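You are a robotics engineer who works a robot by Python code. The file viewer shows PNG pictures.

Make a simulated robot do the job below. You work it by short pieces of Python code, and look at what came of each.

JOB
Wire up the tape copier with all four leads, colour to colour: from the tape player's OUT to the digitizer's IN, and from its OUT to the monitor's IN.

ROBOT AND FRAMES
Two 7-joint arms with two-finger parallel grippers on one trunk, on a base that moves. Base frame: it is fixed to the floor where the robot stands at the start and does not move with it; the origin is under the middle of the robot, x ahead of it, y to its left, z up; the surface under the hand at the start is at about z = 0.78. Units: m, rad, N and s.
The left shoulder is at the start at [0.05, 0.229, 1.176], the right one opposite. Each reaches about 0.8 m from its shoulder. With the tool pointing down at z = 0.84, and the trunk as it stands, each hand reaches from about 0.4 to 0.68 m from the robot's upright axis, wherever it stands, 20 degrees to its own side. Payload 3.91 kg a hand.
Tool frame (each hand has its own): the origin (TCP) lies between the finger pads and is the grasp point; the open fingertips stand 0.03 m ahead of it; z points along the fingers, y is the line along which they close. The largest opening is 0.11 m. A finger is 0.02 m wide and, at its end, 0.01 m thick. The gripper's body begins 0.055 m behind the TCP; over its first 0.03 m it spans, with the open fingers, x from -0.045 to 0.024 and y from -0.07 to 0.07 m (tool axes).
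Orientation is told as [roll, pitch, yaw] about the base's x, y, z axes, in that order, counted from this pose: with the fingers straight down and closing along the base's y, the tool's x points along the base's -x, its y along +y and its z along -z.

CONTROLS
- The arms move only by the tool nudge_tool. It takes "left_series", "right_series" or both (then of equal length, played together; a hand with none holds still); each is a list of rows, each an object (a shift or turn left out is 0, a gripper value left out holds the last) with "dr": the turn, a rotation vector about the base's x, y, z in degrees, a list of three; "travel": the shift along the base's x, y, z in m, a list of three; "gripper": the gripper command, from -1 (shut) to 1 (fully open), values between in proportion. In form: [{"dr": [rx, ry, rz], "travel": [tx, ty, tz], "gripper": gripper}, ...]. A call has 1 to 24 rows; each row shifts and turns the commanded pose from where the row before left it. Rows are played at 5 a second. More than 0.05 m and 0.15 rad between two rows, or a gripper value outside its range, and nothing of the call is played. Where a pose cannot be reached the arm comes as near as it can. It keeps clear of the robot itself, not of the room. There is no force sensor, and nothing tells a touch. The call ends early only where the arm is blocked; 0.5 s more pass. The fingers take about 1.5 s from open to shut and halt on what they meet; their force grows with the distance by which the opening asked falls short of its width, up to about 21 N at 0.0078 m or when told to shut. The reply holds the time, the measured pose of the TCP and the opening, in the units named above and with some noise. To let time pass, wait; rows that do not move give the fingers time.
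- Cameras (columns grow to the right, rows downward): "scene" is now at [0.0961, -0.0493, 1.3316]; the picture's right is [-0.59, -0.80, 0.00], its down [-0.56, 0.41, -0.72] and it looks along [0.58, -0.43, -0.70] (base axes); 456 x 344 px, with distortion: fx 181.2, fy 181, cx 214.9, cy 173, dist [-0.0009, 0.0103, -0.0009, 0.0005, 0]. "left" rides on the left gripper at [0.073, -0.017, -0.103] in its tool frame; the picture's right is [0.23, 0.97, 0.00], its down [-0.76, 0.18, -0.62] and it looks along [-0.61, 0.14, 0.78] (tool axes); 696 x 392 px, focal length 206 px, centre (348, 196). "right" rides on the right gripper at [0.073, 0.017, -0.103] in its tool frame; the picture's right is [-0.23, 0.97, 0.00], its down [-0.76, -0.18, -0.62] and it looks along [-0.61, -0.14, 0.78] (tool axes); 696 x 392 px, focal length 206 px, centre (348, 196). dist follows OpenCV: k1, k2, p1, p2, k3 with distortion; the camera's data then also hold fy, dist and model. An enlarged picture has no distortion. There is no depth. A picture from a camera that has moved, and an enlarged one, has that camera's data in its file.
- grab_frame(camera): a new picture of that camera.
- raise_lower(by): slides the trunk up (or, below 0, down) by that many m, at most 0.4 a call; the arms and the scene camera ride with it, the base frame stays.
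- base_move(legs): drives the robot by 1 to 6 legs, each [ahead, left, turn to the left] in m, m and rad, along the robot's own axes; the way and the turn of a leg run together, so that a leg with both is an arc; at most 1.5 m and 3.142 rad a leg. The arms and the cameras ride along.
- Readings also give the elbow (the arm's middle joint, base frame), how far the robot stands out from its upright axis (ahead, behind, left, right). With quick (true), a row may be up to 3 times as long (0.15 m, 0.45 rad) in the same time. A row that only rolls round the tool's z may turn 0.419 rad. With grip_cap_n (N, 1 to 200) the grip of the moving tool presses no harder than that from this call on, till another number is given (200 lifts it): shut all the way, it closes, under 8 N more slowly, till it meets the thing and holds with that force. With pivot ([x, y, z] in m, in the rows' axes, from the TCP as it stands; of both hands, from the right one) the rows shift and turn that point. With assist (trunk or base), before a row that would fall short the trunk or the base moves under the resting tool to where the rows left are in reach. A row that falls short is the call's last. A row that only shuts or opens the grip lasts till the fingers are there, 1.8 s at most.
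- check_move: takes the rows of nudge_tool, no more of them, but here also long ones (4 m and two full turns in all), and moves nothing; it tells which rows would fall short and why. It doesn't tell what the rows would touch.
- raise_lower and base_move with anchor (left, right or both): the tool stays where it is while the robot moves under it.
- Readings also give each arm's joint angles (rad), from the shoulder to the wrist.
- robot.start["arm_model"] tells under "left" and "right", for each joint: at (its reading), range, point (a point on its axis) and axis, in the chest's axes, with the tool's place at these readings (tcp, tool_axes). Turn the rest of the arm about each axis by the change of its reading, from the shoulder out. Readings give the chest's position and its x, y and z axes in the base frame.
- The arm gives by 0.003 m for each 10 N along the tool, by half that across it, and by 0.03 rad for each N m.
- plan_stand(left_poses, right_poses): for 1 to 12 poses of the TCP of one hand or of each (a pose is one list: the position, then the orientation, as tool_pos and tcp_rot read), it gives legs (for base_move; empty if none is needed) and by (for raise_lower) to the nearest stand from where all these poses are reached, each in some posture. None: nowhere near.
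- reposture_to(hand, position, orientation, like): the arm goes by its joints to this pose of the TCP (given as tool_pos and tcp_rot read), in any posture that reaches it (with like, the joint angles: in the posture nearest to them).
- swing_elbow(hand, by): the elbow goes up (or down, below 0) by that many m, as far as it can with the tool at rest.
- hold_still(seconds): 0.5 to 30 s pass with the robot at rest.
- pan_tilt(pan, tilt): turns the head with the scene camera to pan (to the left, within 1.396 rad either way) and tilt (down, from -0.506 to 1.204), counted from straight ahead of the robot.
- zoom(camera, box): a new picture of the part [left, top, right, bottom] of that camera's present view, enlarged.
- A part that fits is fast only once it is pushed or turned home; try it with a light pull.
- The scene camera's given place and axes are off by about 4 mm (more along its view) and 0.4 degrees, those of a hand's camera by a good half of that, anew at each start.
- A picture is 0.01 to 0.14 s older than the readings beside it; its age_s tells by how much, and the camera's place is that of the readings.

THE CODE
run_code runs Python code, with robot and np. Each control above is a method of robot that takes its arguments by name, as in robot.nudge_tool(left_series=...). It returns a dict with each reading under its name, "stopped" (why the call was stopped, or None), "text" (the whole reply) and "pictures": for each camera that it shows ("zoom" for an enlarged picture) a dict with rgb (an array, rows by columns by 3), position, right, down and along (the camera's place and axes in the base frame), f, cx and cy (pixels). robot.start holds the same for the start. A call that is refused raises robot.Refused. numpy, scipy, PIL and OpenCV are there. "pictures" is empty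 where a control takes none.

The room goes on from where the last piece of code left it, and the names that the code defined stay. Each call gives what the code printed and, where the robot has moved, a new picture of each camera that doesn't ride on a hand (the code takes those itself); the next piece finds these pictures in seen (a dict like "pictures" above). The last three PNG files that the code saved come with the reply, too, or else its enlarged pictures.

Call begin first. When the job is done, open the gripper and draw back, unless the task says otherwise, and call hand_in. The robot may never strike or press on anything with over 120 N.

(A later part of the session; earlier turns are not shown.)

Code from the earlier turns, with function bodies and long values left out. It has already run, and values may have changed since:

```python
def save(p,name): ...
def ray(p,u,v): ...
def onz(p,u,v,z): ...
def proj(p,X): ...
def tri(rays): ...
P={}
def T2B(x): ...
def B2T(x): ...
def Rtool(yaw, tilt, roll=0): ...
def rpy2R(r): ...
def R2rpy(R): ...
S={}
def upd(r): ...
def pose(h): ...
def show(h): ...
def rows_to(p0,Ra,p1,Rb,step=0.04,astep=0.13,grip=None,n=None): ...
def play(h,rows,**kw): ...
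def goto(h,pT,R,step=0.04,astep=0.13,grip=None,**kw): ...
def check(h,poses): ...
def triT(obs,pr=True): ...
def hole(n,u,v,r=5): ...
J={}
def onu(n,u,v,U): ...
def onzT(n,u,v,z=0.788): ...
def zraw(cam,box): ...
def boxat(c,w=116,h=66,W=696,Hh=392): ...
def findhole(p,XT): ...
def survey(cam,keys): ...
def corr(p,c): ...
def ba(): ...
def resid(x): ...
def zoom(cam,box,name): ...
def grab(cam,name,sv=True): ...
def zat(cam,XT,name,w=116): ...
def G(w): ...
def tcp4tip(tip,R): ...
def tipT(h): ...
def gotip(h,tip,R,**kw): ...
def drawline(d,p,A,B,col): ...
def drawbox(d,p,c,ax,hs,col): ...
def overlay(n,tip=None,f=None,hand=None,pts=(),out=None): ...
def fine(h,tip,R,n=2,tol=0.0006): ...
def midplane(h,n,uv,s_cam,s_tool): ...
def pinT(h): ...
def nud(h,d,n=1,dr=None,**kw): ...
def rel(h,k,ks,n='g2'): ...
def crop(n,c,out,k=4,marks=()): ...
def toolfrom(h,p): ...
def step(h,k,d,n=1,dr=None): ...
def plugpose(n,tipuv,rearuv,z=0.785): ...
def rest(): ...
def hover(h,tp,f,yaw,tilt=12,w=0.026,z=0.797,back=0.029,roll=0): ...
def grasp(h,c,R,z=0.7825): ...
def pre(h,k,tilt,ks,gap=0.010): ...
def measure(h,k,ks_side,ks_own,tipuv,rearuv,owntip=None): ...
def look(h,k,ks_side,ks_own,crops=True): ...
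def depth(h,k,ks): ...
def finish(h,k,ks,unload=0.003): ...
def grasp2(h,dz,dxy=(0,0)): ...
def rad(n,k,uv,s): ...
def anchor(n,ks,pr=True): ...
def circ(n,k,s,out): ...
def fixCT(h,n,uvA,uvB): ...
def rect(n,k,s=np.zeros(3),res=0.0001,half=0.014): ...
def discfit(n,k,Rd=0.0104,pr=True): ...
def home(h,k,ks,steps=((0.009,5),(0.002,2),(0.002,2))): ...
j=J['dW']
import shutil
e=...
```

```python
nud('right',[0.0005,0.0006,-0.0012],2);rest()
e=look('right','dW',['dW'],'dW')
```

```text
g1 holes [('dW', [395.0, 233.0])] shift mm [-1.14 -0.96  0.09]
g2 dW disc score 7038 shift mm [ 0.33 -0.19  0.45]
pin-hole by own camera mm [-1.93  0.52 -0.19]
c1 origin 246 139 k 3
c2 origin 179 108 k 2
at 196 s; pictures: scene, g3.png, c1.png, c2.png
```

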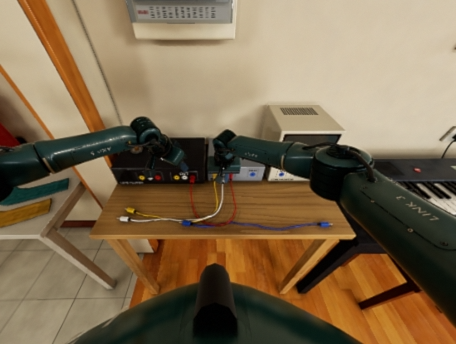

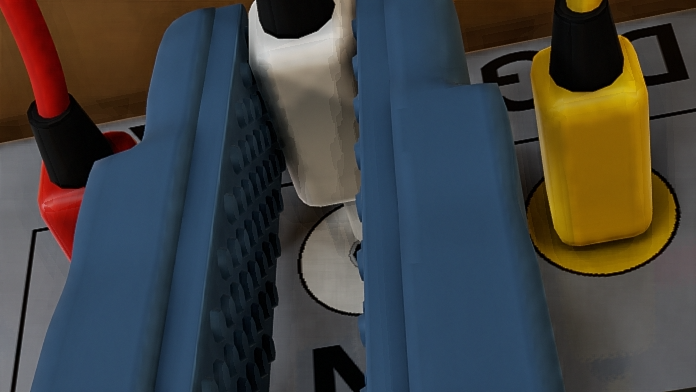

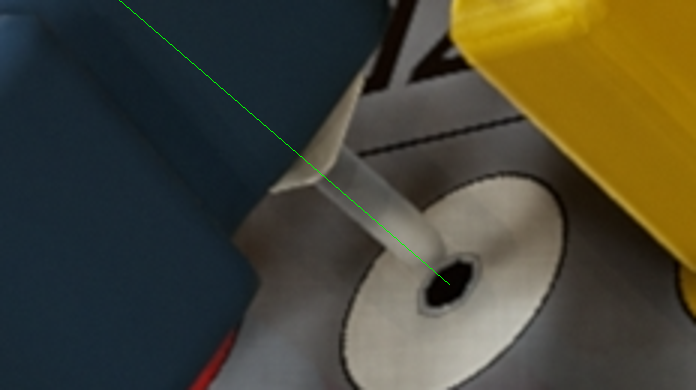

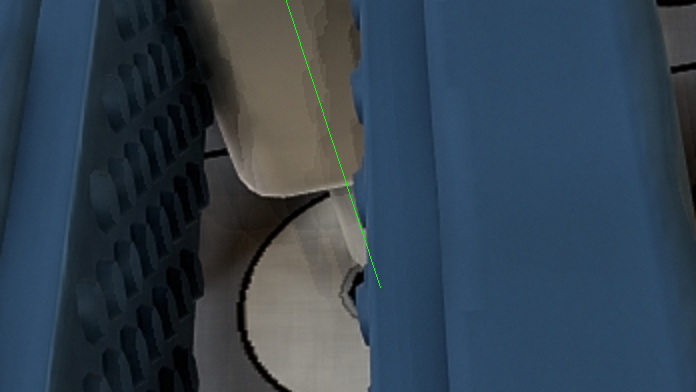

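```python
rows=[dict(travel=T2B([0.0005,-0.0004,0.0004]).tolist())]+[dict(travel=T2B([0.0014,0,0]).tolist()) for i in range(4)]
play('right',rows);rest()
e=look('right','dW',[],'dW');show('right')
```

```text
g1 holes [] shift mm [0. 0. 0.]
g2 dW disc score 5910 shift mm [-0.11  0.27 -0.17]
pin-hole by own camera mm [3.53 0.14 0.48]
c1 origin 239 137 k 3
c2 origin 179 114 k 2
right T pos [ 0.6513 -0.3164  0.8476] roll 0.1 tilt 13.1 yaw -0.3 w 0.0119 j [1.361, 0.031, -1.723, 0.768, -1.777, 1.15, -2.321] stopped None
at 198 s; pictures: scene, g3.png, c1.png, c2.png
```

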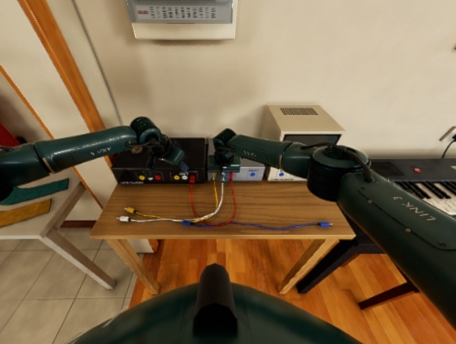

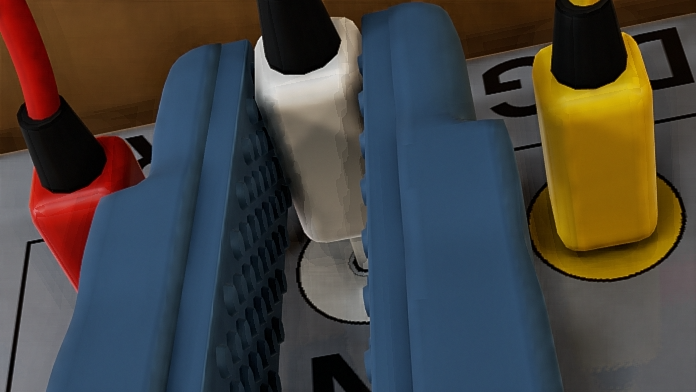

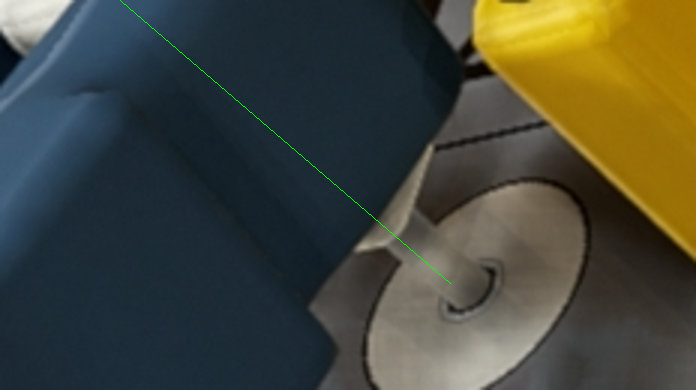

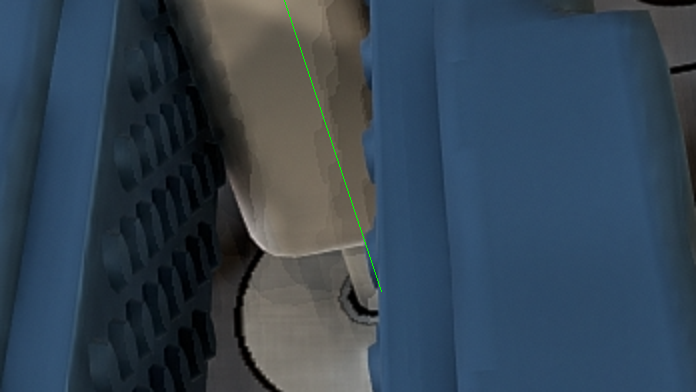

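```python
home('right','dW','dW',((0.009,5),(0.002,2),(0.002,2),(0.0012,2)))
```

```text
depth: anchored [10.4 -0.1  0. ] at level 10.4 raw [11.4  0.1  0.5]
depth: anchored [11.7 -0.   0.6] at level 12.4 raw [12.9  0.4  0.9]
depth: anchored [13.8 -0.3  0.2] at level 14.0 raw [15.   0.4  0.5]
depth: anchored [14.7 -0.4  0. ] at level 14.8 raw [15.  -0.1 -0.2]
at 204 s; pictures: scene, g2.png, g3.png, g1.png
```

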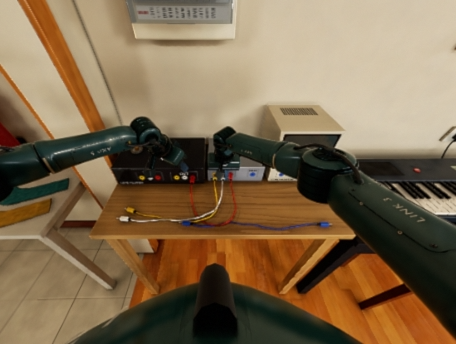

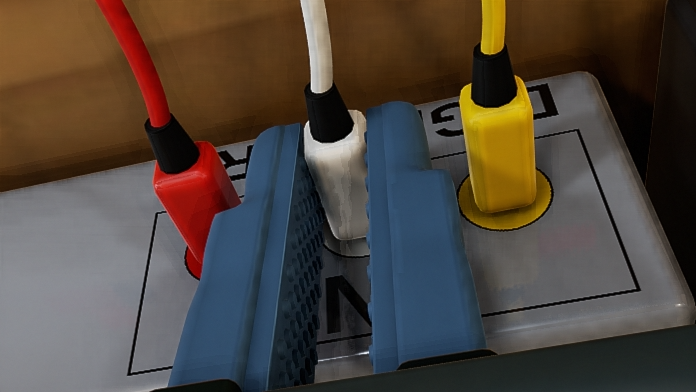

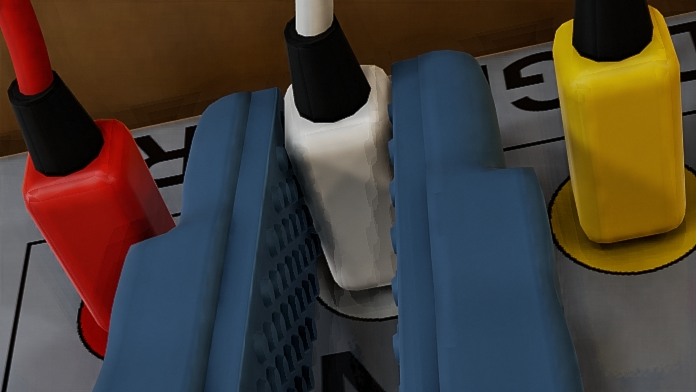

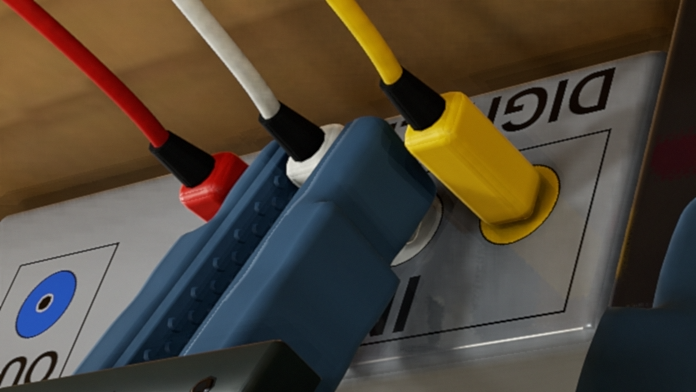

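```python
home('right','dW','dW',((0.0008,2),))
def finish(h,k,ks,unload=0.003,w=0.019):
    nud(h,[-unload,0,0],2);rest();depth(h,k,ks)
    nud(h,[-0.0018,0,0],2);rest();depth(h,k,ks)
    nud(h,[0.0015,0,0],2)
    play(h,[dict(gripper=G(w))]);rest();print('released',np.round((pinT(h)-J[k])*1000,1),S[h+'_width'])
    nud(h,[-0.003,0,0.03],4);nud(h,[-0.02,0,0.035],2)
    o='left' if h=='right' else 'right'
    zat(o,J[k]-[0.015,0,0],'g1');zat(h,J[k]-[0.015,0,0],'g2',150)
finish('right','dW','dW')
zoom('scene',[110,165,290,240],'g3')
```

```text
depth: anchored [14.6 -0.2  0.1] at level 14.7 raw [15.1 -0.2 -0.2]
depth: anchored [14.  -0.2  0.8] at level 14.8 raw [15.1 -0.1 -0.2]
depth: anchored [13.9 -0.2  0.8] at level 14.7 raw [15.1 -0.1 -0.2]
released [17.1 -0.9 -0.8] 0.019
at 211 s; pictures: scene, g1.png, g2.png, g3.png
```

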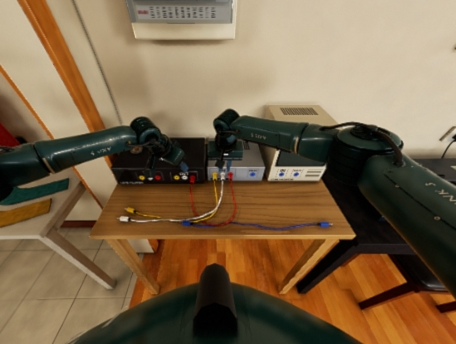

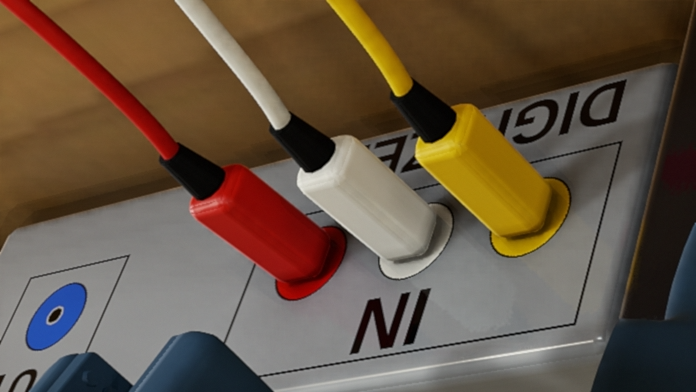

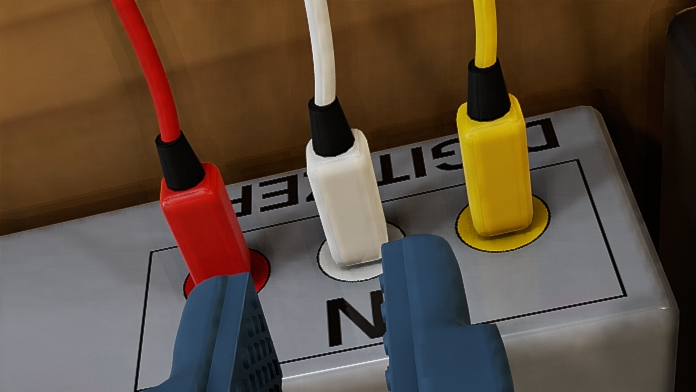

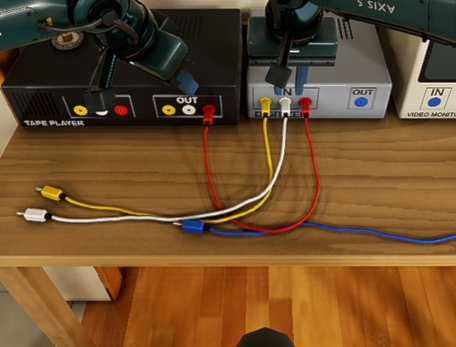

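```python
gotip('right',[0.50,-0.45,0.95],Rtool(0,15))
gotip('left',[0.50,-0.05,0.95],Rtool(10,15))
def PP(tip,R): return list(T2B(tcp4tip(tip,R)))+list(R2rpy(R))
lp=[PP([0.478,-0.19,0.782],Rtool(90,13)),PP([0.675,-0.44,0.82],Rtool(0,13)),PP([0.62,-0.41,0.905],Rtool(-34,28)),PP([0.5,0.04,0.782],Rtool(90,13)),PP([0.655,-0.13,0.82],Rtool(0,13))]
rp=[PP([0.476,-0.66,0.782],Rtool(-90,28)),PP([0.675,-0.56,0.82],Rtool(0,28)),PP([0.645,-0.31,0.905],Rtool(38,28))]
print(robot.plan_stand(left_poses=lp,right_poses=rp)['text'])
r=upd(robot.base_move(legs=[[0.04,-0.15,0]]));print(r['text']);show('left');show('right');print(B2T(S['chest position']))
```

```text
right T pos [ 0.4911 -0.4509  0.9796] roll 0.2 tilt 14.7 yaw -0.2 w 0.019 j [1.637, 0.796, -1.698, 1.981, -1.801, 1.382, -1.923] stopped None
left T pos [ 0.4914 -0.0504  0.981 ] roll -0.3 tilt 15.1 yaw 9.9 w 0.0302 j [1.511, 0.965, -1.553, 2.004, -1.861, 1.457, -1.918] stopped None
legs: [[0.15, -0.15, 0.0]]
by: 0.0
clock: 216.4
left_tool_pos: [0.4633, -0.3258, 0.9798]
left_tcp_rot: [-0.006, -0.264, -0.087]
left_width: 0.0302
left_joint angles: [1.511, 0.963, -1.553, 2.002, -1.861, 1.459, -1.92]
left_elbow: [0.3113, -0.0368, 1.1671]
right_tool_pos: [0.3613, -0.7109, 0.9808]
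right_tcp_rot: [0.002, -0.262, -0.258]
right_width: 0.019
right_joint angles: [1.642, 0.796, -1.709, 1.984, -1.806, 1.375, -1.916]
right_elbow: [0.1202, -0.9244, 1.1947]
trunk travel left (down, up): [-0.4, 0.103]
robot x, y, heading: [-0.0398, -0.4335, -0.253]
stands out: [0.491, 0.295, 0.533, 0.498]
chest position: [-0.0419, -0.4323, 1.179]
chest axes: [[0.9677, -0.2522, 0.0003], [0.2522, 0.9677, -0.0002], [-0.0002, 0.0003, 1.0]]
head pan, tilt: [0.0, 0.752]
left T pos [ 0.5315 -0.1957  0.9798] roll -0.3 tilt 15.1 yaw 9.9 w 0.0302 j [1.511, 0.963, -1.553, 2.002, -1.861, 1.459, -1.92] stopped None
right T pos [ 0.5319 -0.5941  0.9808] roll 0.1 tilt 15.0 yaw 0.1 w 0.019 j [1.642, 0.796, -1.709, 1.984, -1.806, 1.375, -1.916] stopped None
[ 0.0706 -0.4285  1.179 ]
at 216 s; pictures: scene
```

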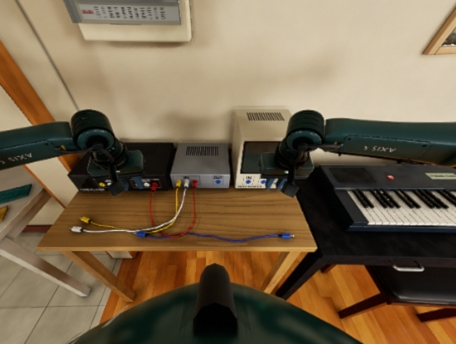

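```python
def checktip(h,l): return check(h,[(tcp4tip(t,R),R) for t,R in l])
checktip('left',[([0.478,-0.19,0.9],Rtool(90,13)),([0.478,-0.19,0.782],Rtool(90,13)),([0.5,-0.35,0.9],Rtool(45,13)),([0.63,-0.44,0.83],Rtool(0,13)),([0.678,-0.44,0.82],Rtool(0,13)),([0.62,-0.40,0.905],Rtool(-34,28))])
checktip('right',[([0.60,-0.58,0.89],Rtool(38,28)),([0.476,-0.66,0.9],Rtool(-90,28)),([0.476,-0.66,0.782],Rtool(-90,28)),([0.6,-0.56,0.85],Rtool(0,28)),([0.678,-0.56,0.82],Rtool(0,28))])
R=Rtool(90,12)
gotip('left',[0.478,-0.19,0.90],R,grip=G(0.028))
gotip('left',[0.478,-0.182,0.83],R);rest()
grab('left','g0');zat('left',[0.482,-0.195,0.785],'g1',160)
```

```text
every row is in reach
every row is in reach
left T pos [ 0.4784 -0.1963  0.9298] roll -0.1 tilt 12.0 yaw 90.2 w 0.0279 j [1.36, 0.867, -1.539, 1.99, -1.841, 1.695, -0.45] stopped None
left T pos [ 0.478  -0.186   0.8599] roll -0.1 tilt 12.1 yaw 89.8 w 0.0279 j [1.236, 0.86, -1.607, 1.916, -1.977, 1.56, -0.476] stopped None
at 220 s; pictures: scene, g0.png, g1.png
```

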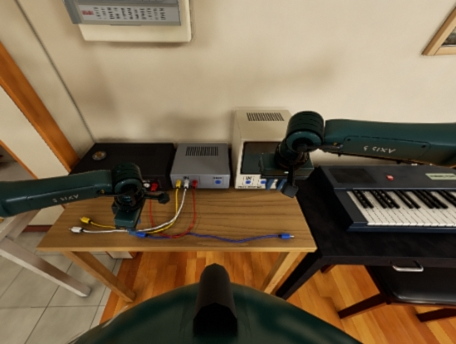

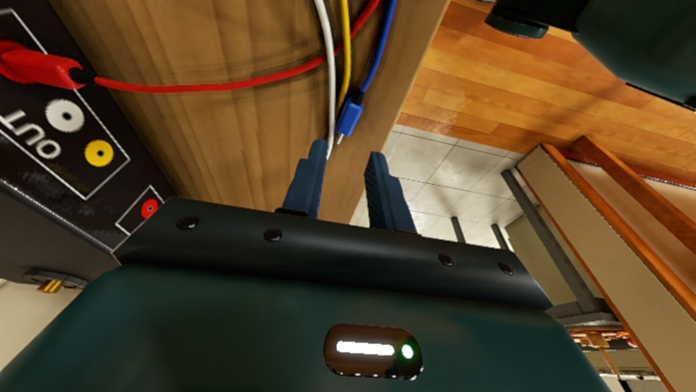

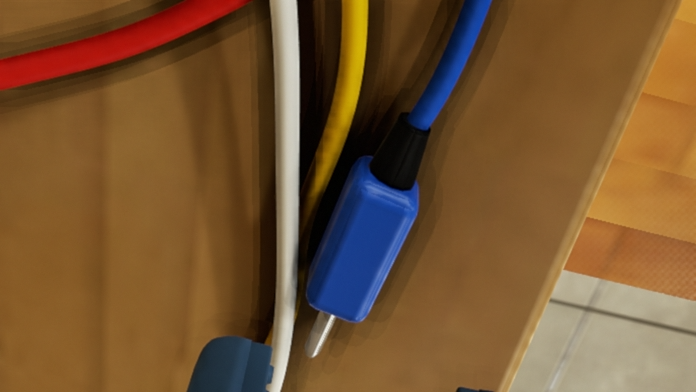

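```python
tp,f,yaw=plugpose('g1',(309,356),(419,122))
a=onzT('g1',440,88,0.783);b=onzT('g1',478,5,0.782);print(a,b,onzT('g1',345,88,0.781),onzT('g1',355,5,0.782),'edge',onzT('g1',600,190,0.778))
c=(a+b)/2;yw=np.degrees(np.arctan2(*(a-b)[[1,0]]));print(c,yw)
R=Rtool(yw,8)
gotip('left',[c[0],c[1],0.815],R,grip=G(0.011),step=0.02)
gotip('left',[c[0],c[1],0.795],R,step=0.008);rest();print(tipT('left'))
zoom('left',[280,100,420,179],'h1')
```

```text
tip [ 0.4831 -0.1593  0.785 ] len 0.0527 yaw 79.3
[ 0.4713 -0.2159  0.783 ] [ 0.4689 -0.2287  0.782 ] [ 0.4867 -0.2114  0.781 ] [ 0.4878 -0.2243  0.782 ] edge [ 0.4366 -0.2038  0.778 ]
[ 0.4701 -0.2223  0.7825] 79.35302555610015
left T pos [ 0.4686 -0.2285  0.8439] roll -0.0 tilt 7.9 yaw 79.2 w 0.0113 j [1.203, 0.794, -1.62, 1.934, -2.005, 1.491, -0.572] stopped None
left T pos [ 0.4703 -0.2265  0.8246] roll -0.1 tilt 7.7 yaw 79.4 w 0.0113 j [1.169, 0.784, -1.637, 1.897, -2.039, 1.452, -0.581] stopped None
[ 0.4706 -0.2225  0.7949]
at 223 s; pictures: scene, h1.png
```

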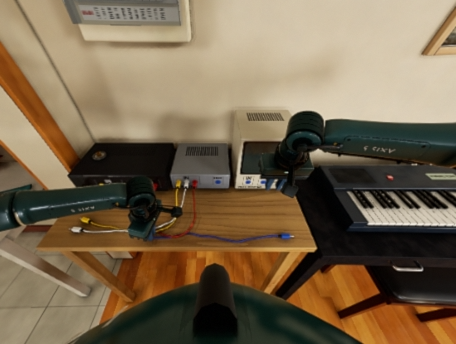

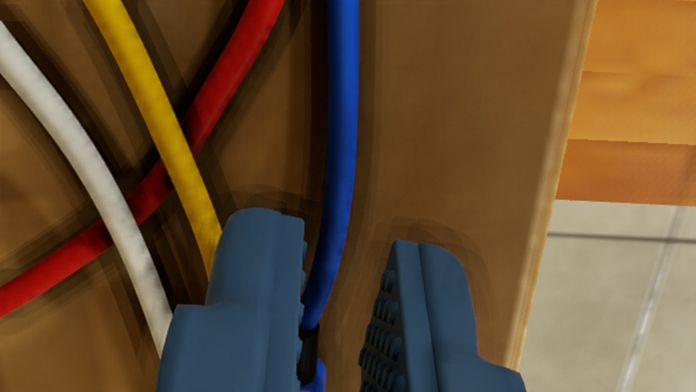

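```python
nud('left',[-0.0005,0,-0.0142],3);rest();print(tipT('left'))
zoom('left',[280,100,420,179],'h0')
play('left',[dict(gripper=G(0.001))]);rest();print(S['left_width'])
nud('left',[-0.004,-0.003,0.006],2)
nud('left',[-0.008,-0.008,0.0],3,dr=[0,0,14]);rest();show('left')
zoom('left',[260,100,460,213],'h1');zoom('scene',[100,195,220,255],'g1')
```

```text
[ 0.4708 -0.2243  0.7808]
0.0028
left T pos [ 0.4569 -0.2369  0.8168] roll 0.3 tilt 7.9 yaw 93.1 w 0.0028 j [1.122, 0.759, -1.609, 1.899, -2.039, 1.487, -0.321] stopped None
at 227 s; pictures: scene, h0.png, h1.png, g1.png
```

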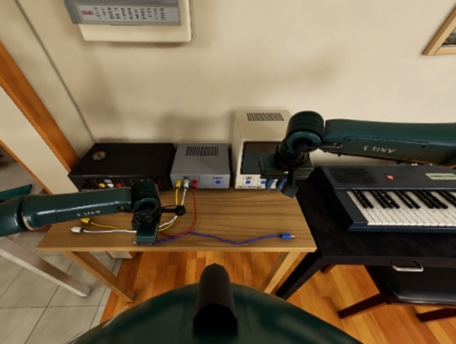

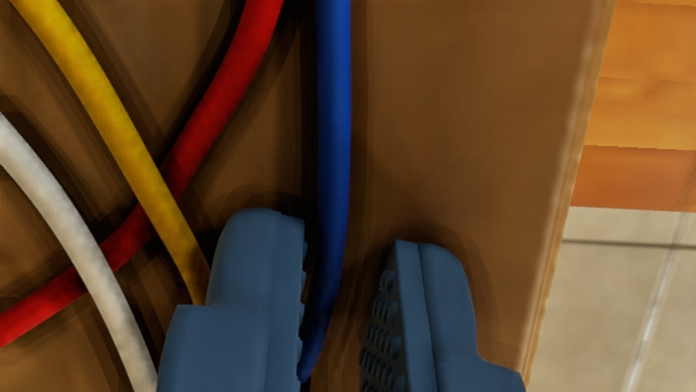

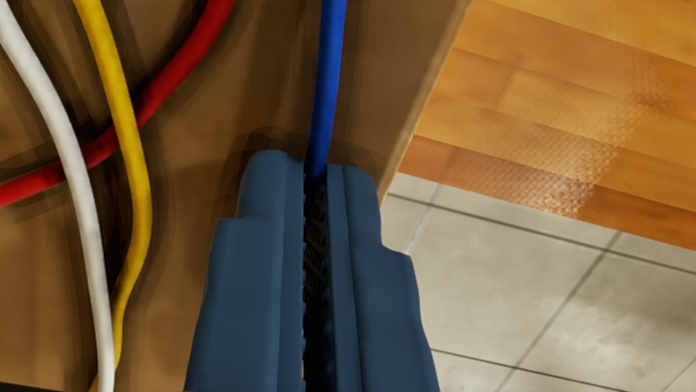

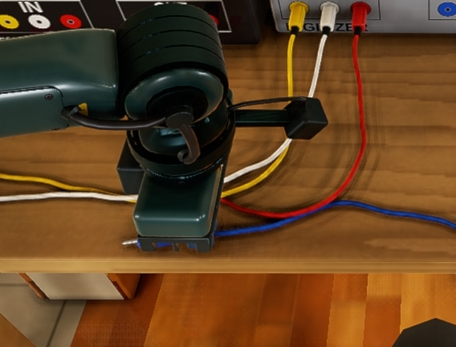

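```python
nud('left',[0.003,0,-0.006],2)
play('left',[dict(gripper=G(0.014))]);rest()
nud('left',[0,0,0.03],3)
gotip('left',[0.458,-0.19,0.83],Rtool(92,12),grip=G(0.028));rest()
zat('left',[0.46,-0.20,0.785],'g1',160)
```

```text
left T pos [ 0.4579 -0.1978  0.8606] roll -0.1 tilt 12.2 yaw 92.0 w 0.0279 j [1.227, 0.859, -1.611, 1.984, -1.981, 1.588, -0.377] stopped None
at 231 s; pictures: scene, g1.png
```

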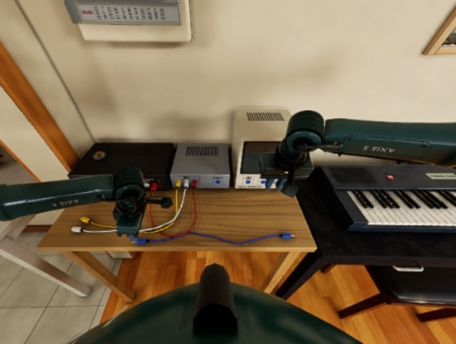

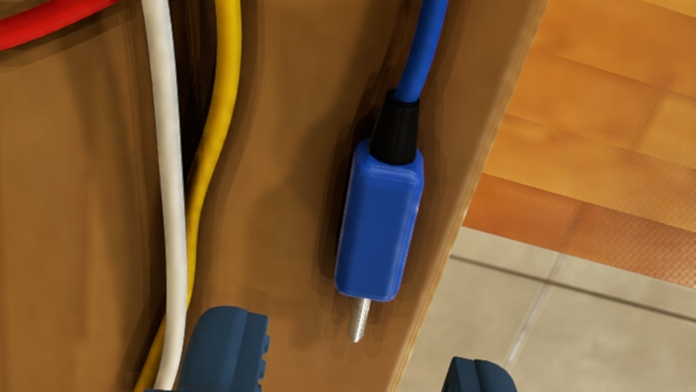

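```python
tp,f,yaw=plugpose('g1',(356,342),(407,96))
c,R=hover('left',tp,f,yaw,w=0.025,tilt=13)
```

```text
tip [ 0.4505 -0.1685  0.785 ] len 0.0530 yaw 95.2
left T pos [ 0.4552 -0.2032  0.8407] roll -0.0 tilt 13.2 yaw 94.9 w 0.0249 j [1.19, 0.82, -1.628, 1.95, -2.012, 1.583, -0.305] stopped None
left T pos [ 0.453  -0.2049  0.8288] roll 0.1 tilt 12.8 yaw 95.3 w 0.0249 j [1.162, 0.817, -1.637, 1.932, -2.033, 1.552, -0.3] stopped None
tip [ 0.4525 -0.1985  0.7998] target [ 0.4532 -0.1974  0.785 ]
at 233 s; pictures: scene, h1.png, h1_o.png
```

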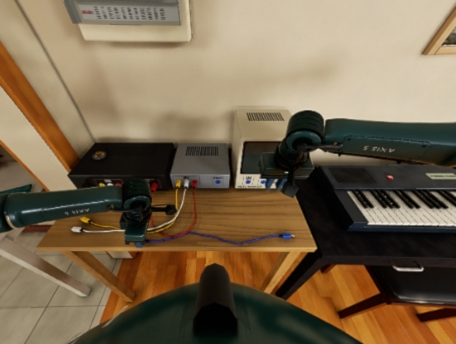

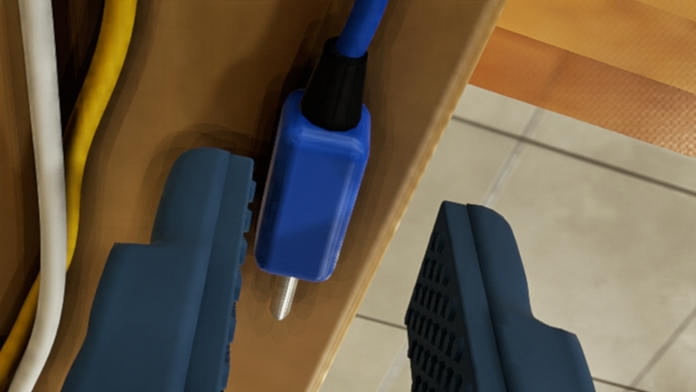

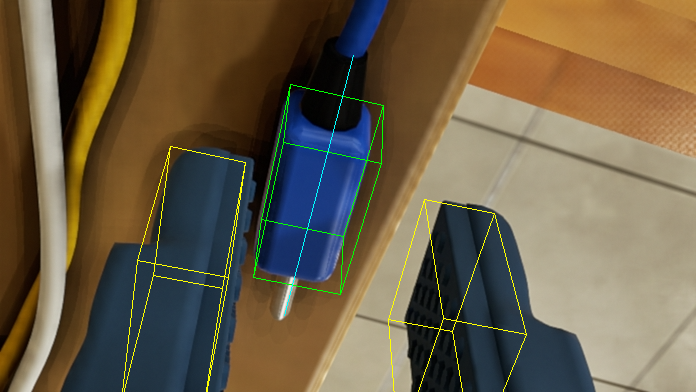

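```python
fixCT('left','h1',(251,158),(445,201))
def descend_vec(h,tipuv,rearuv,back=0.0295,z=0.7822):
    tp,f,yaw=plugpose('h1',tipuv,rearuv)
    q,R=toolfrom(h,P['h1']);t=B2T(q+0.03*R[:,2]);c=tp-back*f;c[2]=z
    print('tip by picture',t,'by reading',tipT(h),'move mm',np.round((c-t)*1000,1));return c-t
d=descend_vec('left',(280,319),(350,48))
nud('left',[d[0],d[1],-0.003],1)
grasp2('left',d[2]+0.003+0.0003)
```

```text
[array([ 0.0097, -0.013 ,  0.03  ]), array([0.0093, 0.0143, 0.03  ])] [0.0095 0.0007 0.03  ]
[ 0.0691 -0.0157 -0.1004]
tip [ 0.4511 -0.1681  0.785 ] len 0.0530 yaw 95.3
tip by picture [ 0.4506 -0.1987  0.7983] by reading [ 0.4525 -0.1985  0.7998] move mm [  3.2   1.2 -16.1]
tip [ 0.4552 -0.1966  0.7818]
left T pos [ 0.4558 -0.2034  0.8111] roll 0.1 tilt 12.6 yaw 95.5 w 0.0121 j [1.138, 0.801, -1.649, 1.892, -2.059, 1.518, -0.311] stopped None
tip [ 0.4551 -0.1968  0.7818]
at 238 s; pictures: scene, h1.png
```

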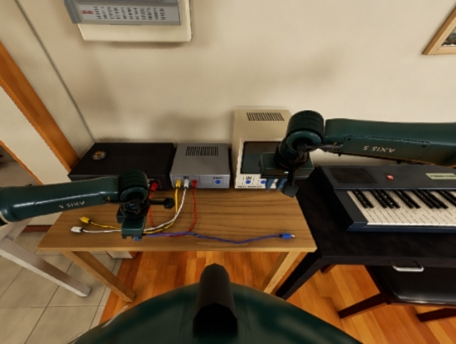

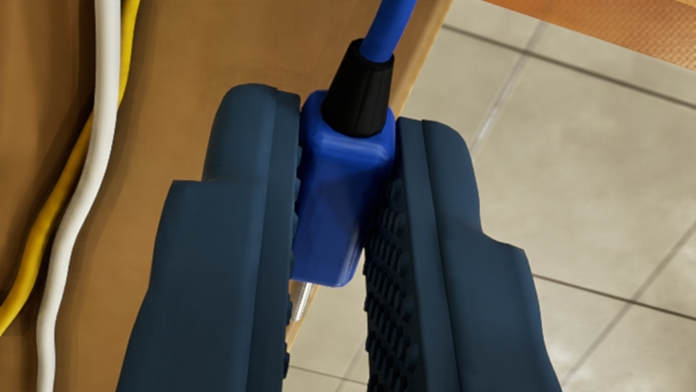

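```python
gotip('right',[0.52,-0.70,0.96],Rtool(10,20))
gotip('left',[0.44,-0.24,0.91],Rtool(92,13),step=0.015)
zoom('scene',[110,190,320,260],'g1')
gotip('left',[0.54,-0.32,0.93],Rtool(60,13),step=0.02)
gotip('left',[0.62,-0.40,0.90],Rtool(20,13),step=0.02)
zoom('scene',[110,170,320,260],'g2')
```

```text
right T pos [ 0.5071 -0.7009  0.9869] roll 0.2 tilt 20.1 yaw 9.9 w 0.019 j [1.637, 1.223, -1.7, 2.147, -1.836, 1.25, -2.339] stopped None
left T pos [ 0.4391 -0.2461  0.9399] roll -0.3 tilt 13.5 yaw 91.8 w 0.0121 j [1.339, 0.745, -1.503, 2.103, -1.813, 1.81, -0.199] stopped None
left T pos [ 0.539  -0.3261  0.9597] roll 0.1 tilt 12.9 yaw 60.2 w 0.0121 j [1.457, 0.438, -1.545, 1.707, -1.843, 1.717, -0.84] stopped None
left T pos [ 0.6123 -0.4038  0.9286] roll 0.1 tilt 12.8 yaw 19.8 w 0.0121 j [1.449, 0.197, -1.6, 1.319, -1.895, 1.47, -1.655] stopped None
at 244 s; pictures: scene, g1.png, g2.png
```

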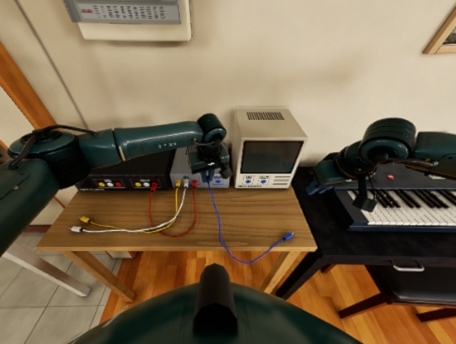

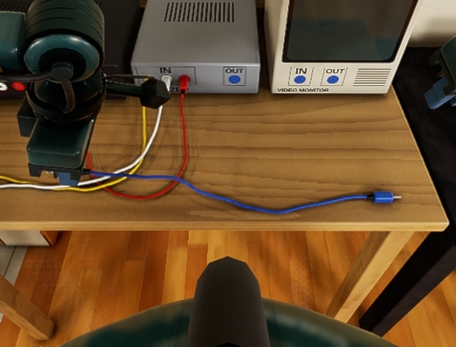

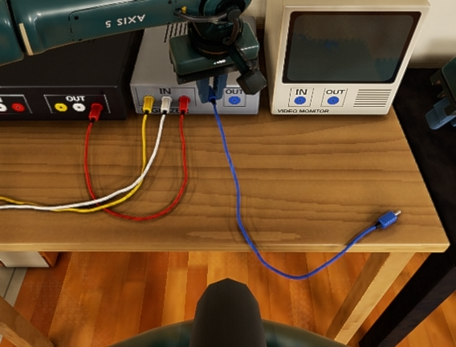

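```python
a=onzT('g2',401,211,0.785);b=onzT('g2',376,227,0.785);print(a,b);yw=np.degrees(np.arctan2(*(a-b)[[1,0]]));print(yw)
m=(a+b)/2;R=Rtool(yw,26)
checktip('right',[([m[0],m[1],0.9],R),([m[0],m[1],0.782],R)])
gotip('right',[m[0],m[1],0.89],R,grip=G(0.03),step=0.03)
gotip('right',[m[0]+0.003,m[1]-0.005,0.825],R,step=0.02);rest()
grab('right','g0');zat('right',m,'g1',150)
```

```text
[ 0.4875 -0.689   0.785 ] [ 0.4618 -0.6443  0.785 ]
-60.19753498446095
every row is in reach
right T pos [ 0.4694 -0.6555  0.9185] roll 0.0 tilt 26.1 yaw -60.2 w 0.0297 j [1.456, 0.815, -1.744, 2.15, -2.082, 1.744, -0.728] stopped None
right T pos [ 0.4734 -0.6603  0.8519] roll 0.1 tilt 26.0 yaw -59.9 w 0.0297 j [1.333, 0.792, -1.824, 2.054, -2.232, 1.623, -0.719] stopped None
at 249 s; pictures: scene, g0.png, g1.png
```

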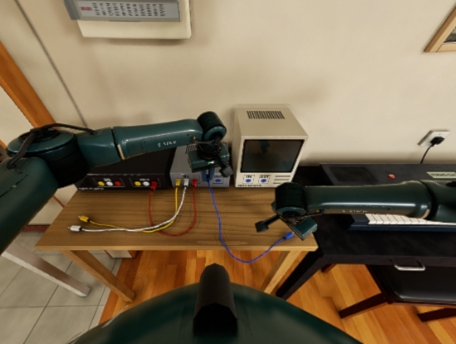

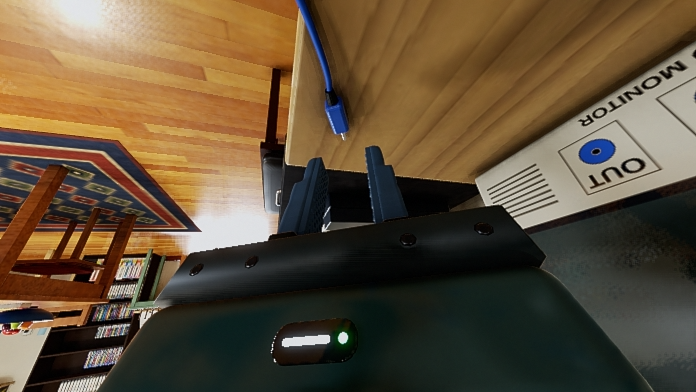

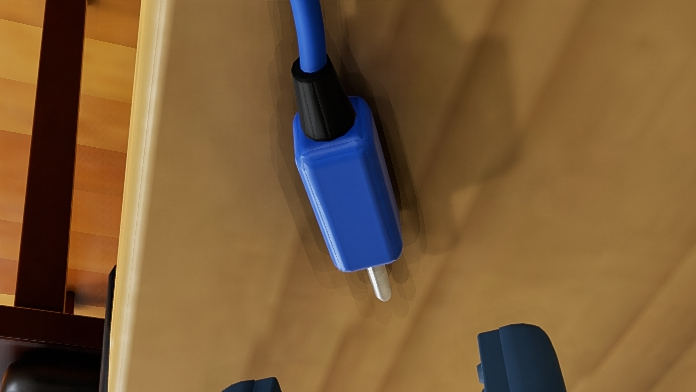

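```python
tp,f,yaw=plugpose('g1',(385,300),(313,64))
c,R=hover('right',tp,f,yaw,w=0.026,tilt=26,z=0.80,back=0.028)
```

```text
tip [ 0.4881 -0.6888  0.785 ] len 0.0529 yaw -60.9
right T pos [ 0.4667 -0.6539  0.8423] roll 0.1 tilt 26.0 yaw -60.9 w 0.0258 j [1.309, 0.764, -1.829, 2.046, -2.244, 1.63, -0.677] stopped None
right T pos [ 0.4683 -0.6538  0.8262] roll -0.0 tilt 26.0 yaw -61.3 w 0.0258 j [1.281, 0.745, -1.841, 2.009, -2.269, 1.607, -0.665] stopped None
tip [ 0.4746 -0.6652  0.7995] target [ 0.4745 -0.6644  0.785 ]
at 251 s; pictures: scene, h1.png, h1_o.png
```

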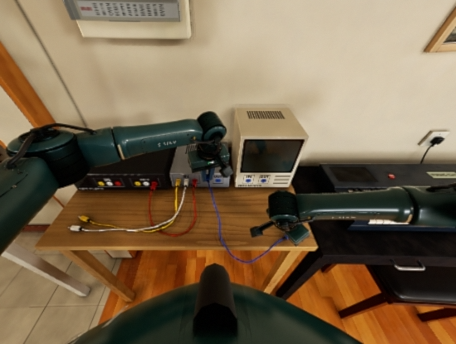

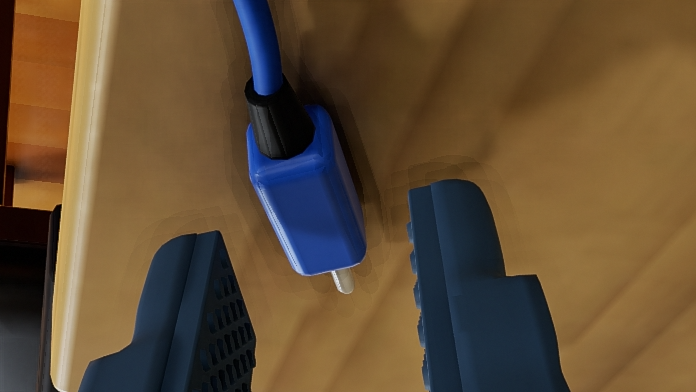

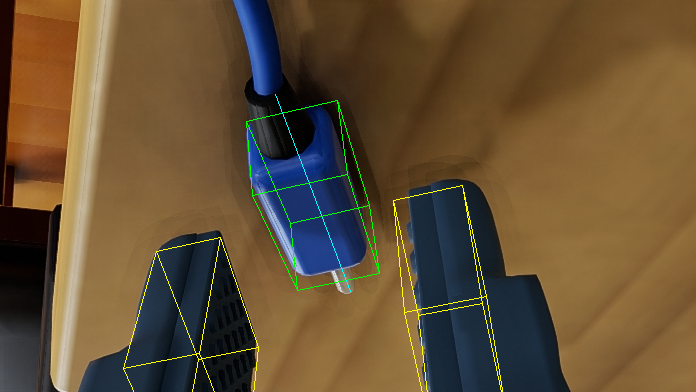

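```python
d=descend_vec('right',(347,292),(268,84),back=0.0285,z=0.7838)
nud('right',[d[0],d[1],-0.003],1)
grasp2('right',d[2]+0.003)
gotip('right',[0.53,-0.65,0.88],Rtool(-20,26),step=0.02)
gotip('right',[0.615,-0.60,0.885],Rtool(25,26),step=0.02)
pre('left','dB',13,None,gap=0.013)
```

```text
tip [ 0.4871 -0.6884  0.785 ] len 0.0531 yaw -61.2
tip by picture [ 0.4746 -0.6624  0.7999] by reading [ 0.4746 -0.6652  0.7995] move mm [ -1.2  -1.  -16.1]
tip [ 0.4729 -0.6653  0.7834]
right T pos [ 0.4661 -0.6534  0.8104] roll 0.0 tilt 26.0 yaw -61.4 w 0.0119 j [1.251, 0.737, -1.859, 1.981, -2.3, 1.58, -0.656] stopped None
tip [ 0.4724 -0.665   0.7834]
right T pos [ 0.5184 -0.6456  0.9081] roll -0.3 tilt 26.1 yaw -19.9 w 0.0119 j [1.511, 0.894, -1.845, 2.115, -2.238, 1.363, -1.428] stopped None
right T pos [ 0.6019 -0.607   0.9108] roll 0.2 tilt 26.1 yaw 25.1 w 0.0119 j [1.578, 0.817, -1.871, 1.78, -1.916, 0.901, -2.47] stopped None
left T pos [ 0.6246 -0.4408  0.8521] roll -0.1 tilt 13.1 yaw -0.5 w 0.0121 j [1.344, 0.077, -1.667, 1.121, -1.937, 1.265, -2.03] stopped None
left T pos [ 0.6348 -0.4406  0.8503] roll -0.1 tilt 13.1 yaw 0.1 w 0.0121 j [1.339, 0.054, -1.663, 1.054, -1.929, 1.253, -2.066] stopped None
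at 262 s; pictures: scene, h1.png, g1.png, g2.png
```

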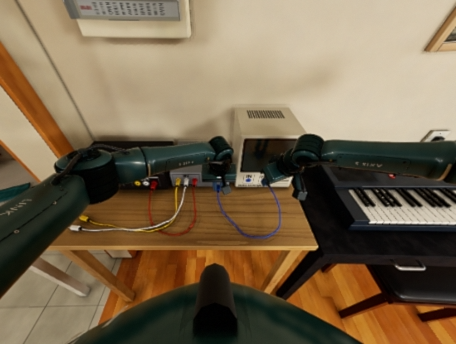

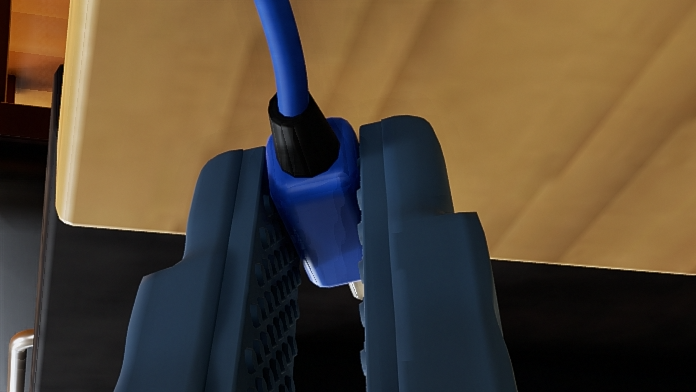

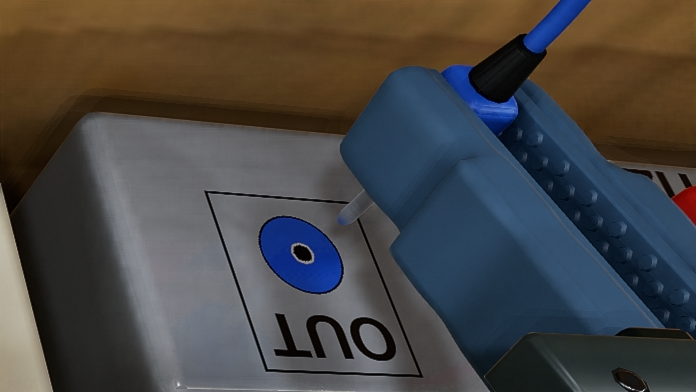

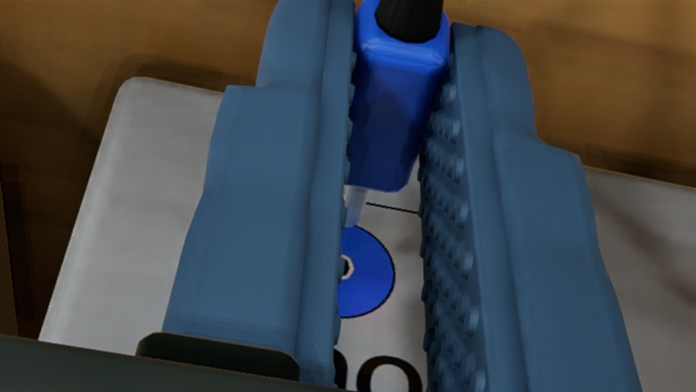

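```python
e,pitch=measure('left','dB',['dB'],'dB',(339,224),(534,44),(349,228))
shutil.copy('g2_o.png','m2.png')
if abs(e[1])<0.004 and abs(e[2])<0.004:
    nud('left',[-0.0032-e[0],-e[1],-e[2]],3);rest()
    e=look('left','dB',['dB'],'dB')
    shutil.copy('m2.png','m3.png')
```

```text
g1 holes [('dB', [302.0, 253.0])] shift mm [ 0.28 -1.17 -1.21]
g2 dB disc score 9190 shift mm [ 0.3  -0.81  0.27]
pic-vs-reading mm [-1.03  0.56 -1.68] deg [0.14 0.15 0.17]
pin in tool [-0.0304  0.      0.0326] pin-hole mm [-12.2   -0.19   1.03] len 0.0530 pitch 0.5 raw [-11.4   -0.09   2.55]
tri [-11.9126   0.0486   0.9298] [0.0001040638265207794, 0.00010406382652083994]
g1 holes [('dB', [320.0, 235.0])] shift mm [ 0.27 -1.16 -1.21]
g2 dB disc score 7341 shift mm [-0.35 -1.18 -0.58]
pin-hole by own camera mm [-4.37  0.76  0.72]
c1 origin 233 143 k 3
c2 origin 182 115 k 2
at 264 s; pictures: scene, c1.png, c2.png, m3.png
```

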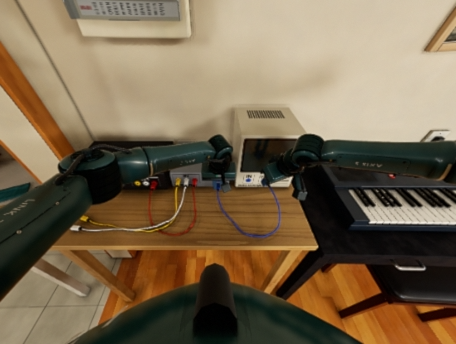

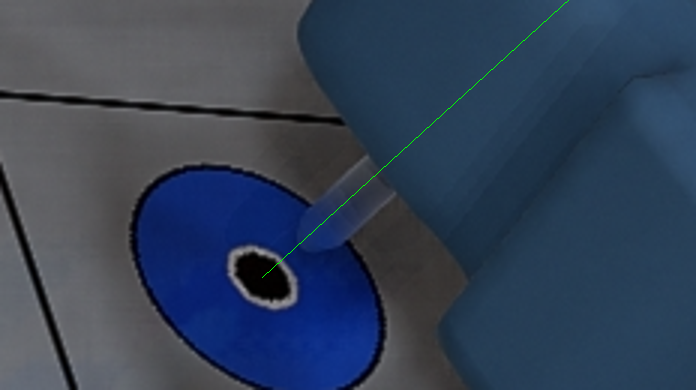

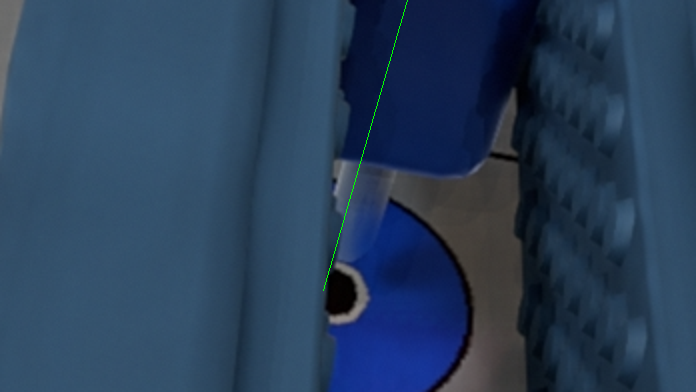

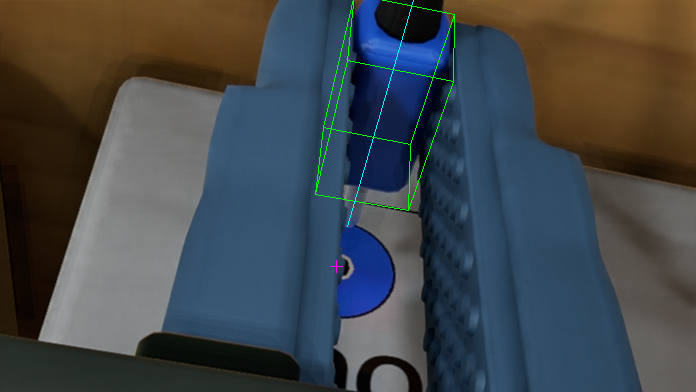

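```python
def enter(h,k,e,dv,dz):
    n=4;L=0.004-e[0]-0.001
    rows=[dict(travel=T2B([0.001,dv,dz]).tolist())]+[dict(travel=T2B([L/n,0,0]).tolist()) for i in range(n)]
    play(h,rows);rest();return look(h,k,[],k)
e=enter('left','dB',e,-0.0005,-0.0004)
```

```text
g1 holes [] shift mm [0. 0. 0.]
g2 dB disc score 4604 shift mm [-0.23 -1.37 -0.45]
pin-hole by own camera mm [ 4.12  0.38 -0.09]
c1 origin 231 139 k 3
c2 origin 185 119 k 2
at 265 s; pictures: scene, g3.png, c1.png, c2.png
```

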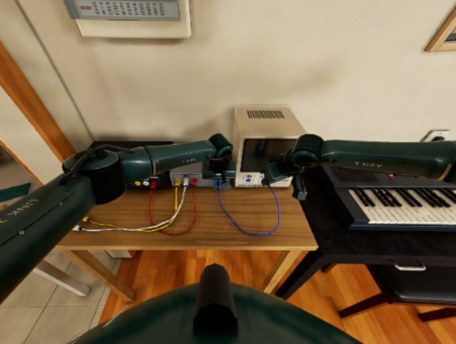

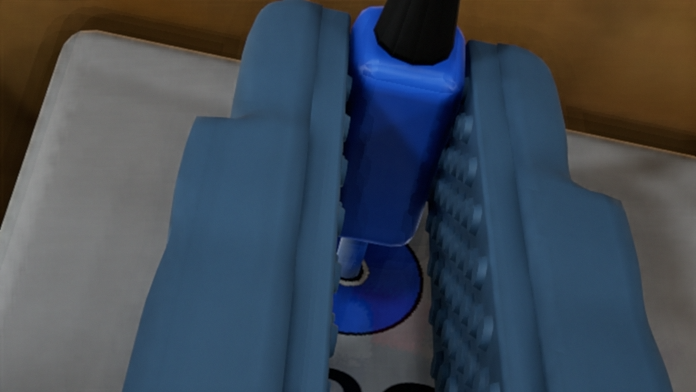

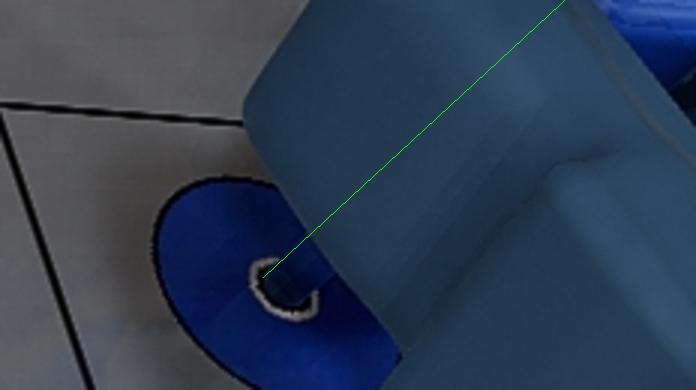

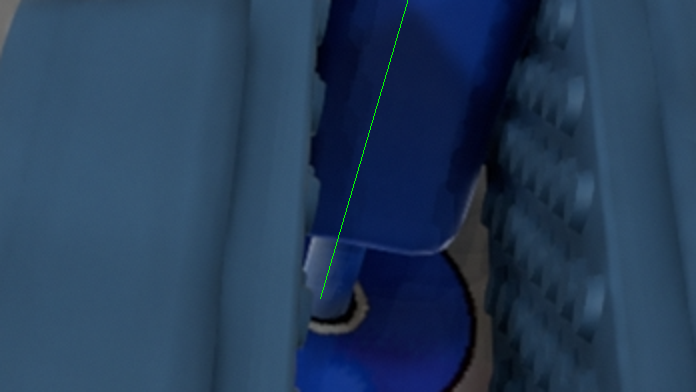

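```python
home('left','dB','dB',((0.009,5),(0.002,2),(0.002,2),(0.001,2)))
```

```text
depth: anchored [10.9  0.4 -0.3] at level 10.6 raw [11.4 -0.2 -0.2]
depth: anchored [12.7  0.4  0. ] at level 12.7 raw [13.1  0.5  1.6]
depth: anchored [14.3  0.2  0.2] at level 14.6 raw [14.9 -0.1  0.9]
depth: anchored [16.9  1.9  3.5] at level 20.4 raw [16.9  0.3  1.2]
at 271 s; pictures: scene, g2.png, g3.png, g1.png
```

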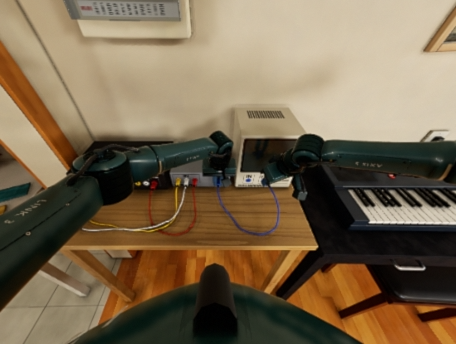

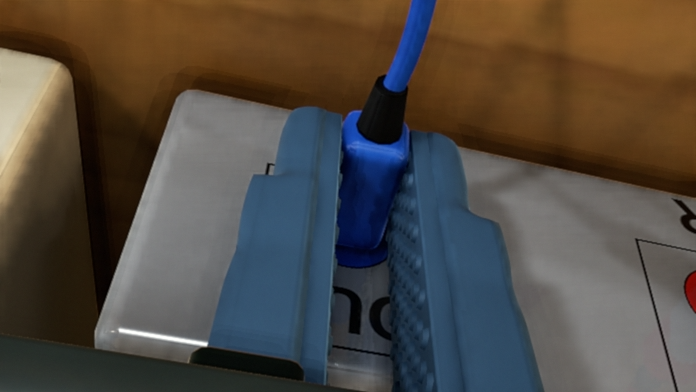

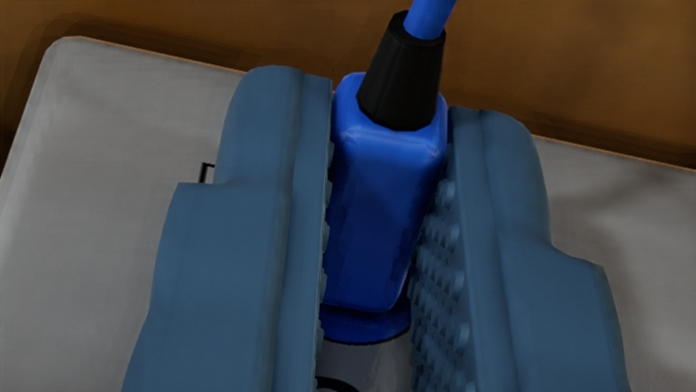

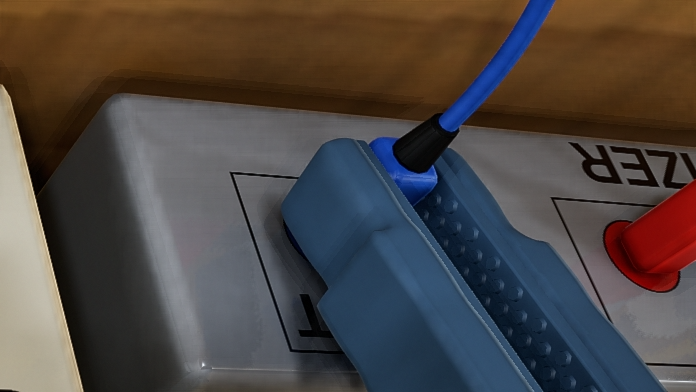

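```python
home('left','dB','dB',((0.0008,2),))
finish('left','dB','dB',unload=0.0035,w=0.021)
```

```text
depth: anchored [15.1  0.3  0.1] at level 15.2 raw [17.   0.3  1.2]
depth: anchored [15.1  0.4 -0. ] at level 15.0 raw [17.   0.3  1.3]
depth: anchored [14.4  0.1  0.8] at level 15.2 raw [16.9  0.3  1.3]
released [17.  -1.3  0.1] 0.021
at 278 s; pictures: scene, g3.png, g1.png, g2.png
```

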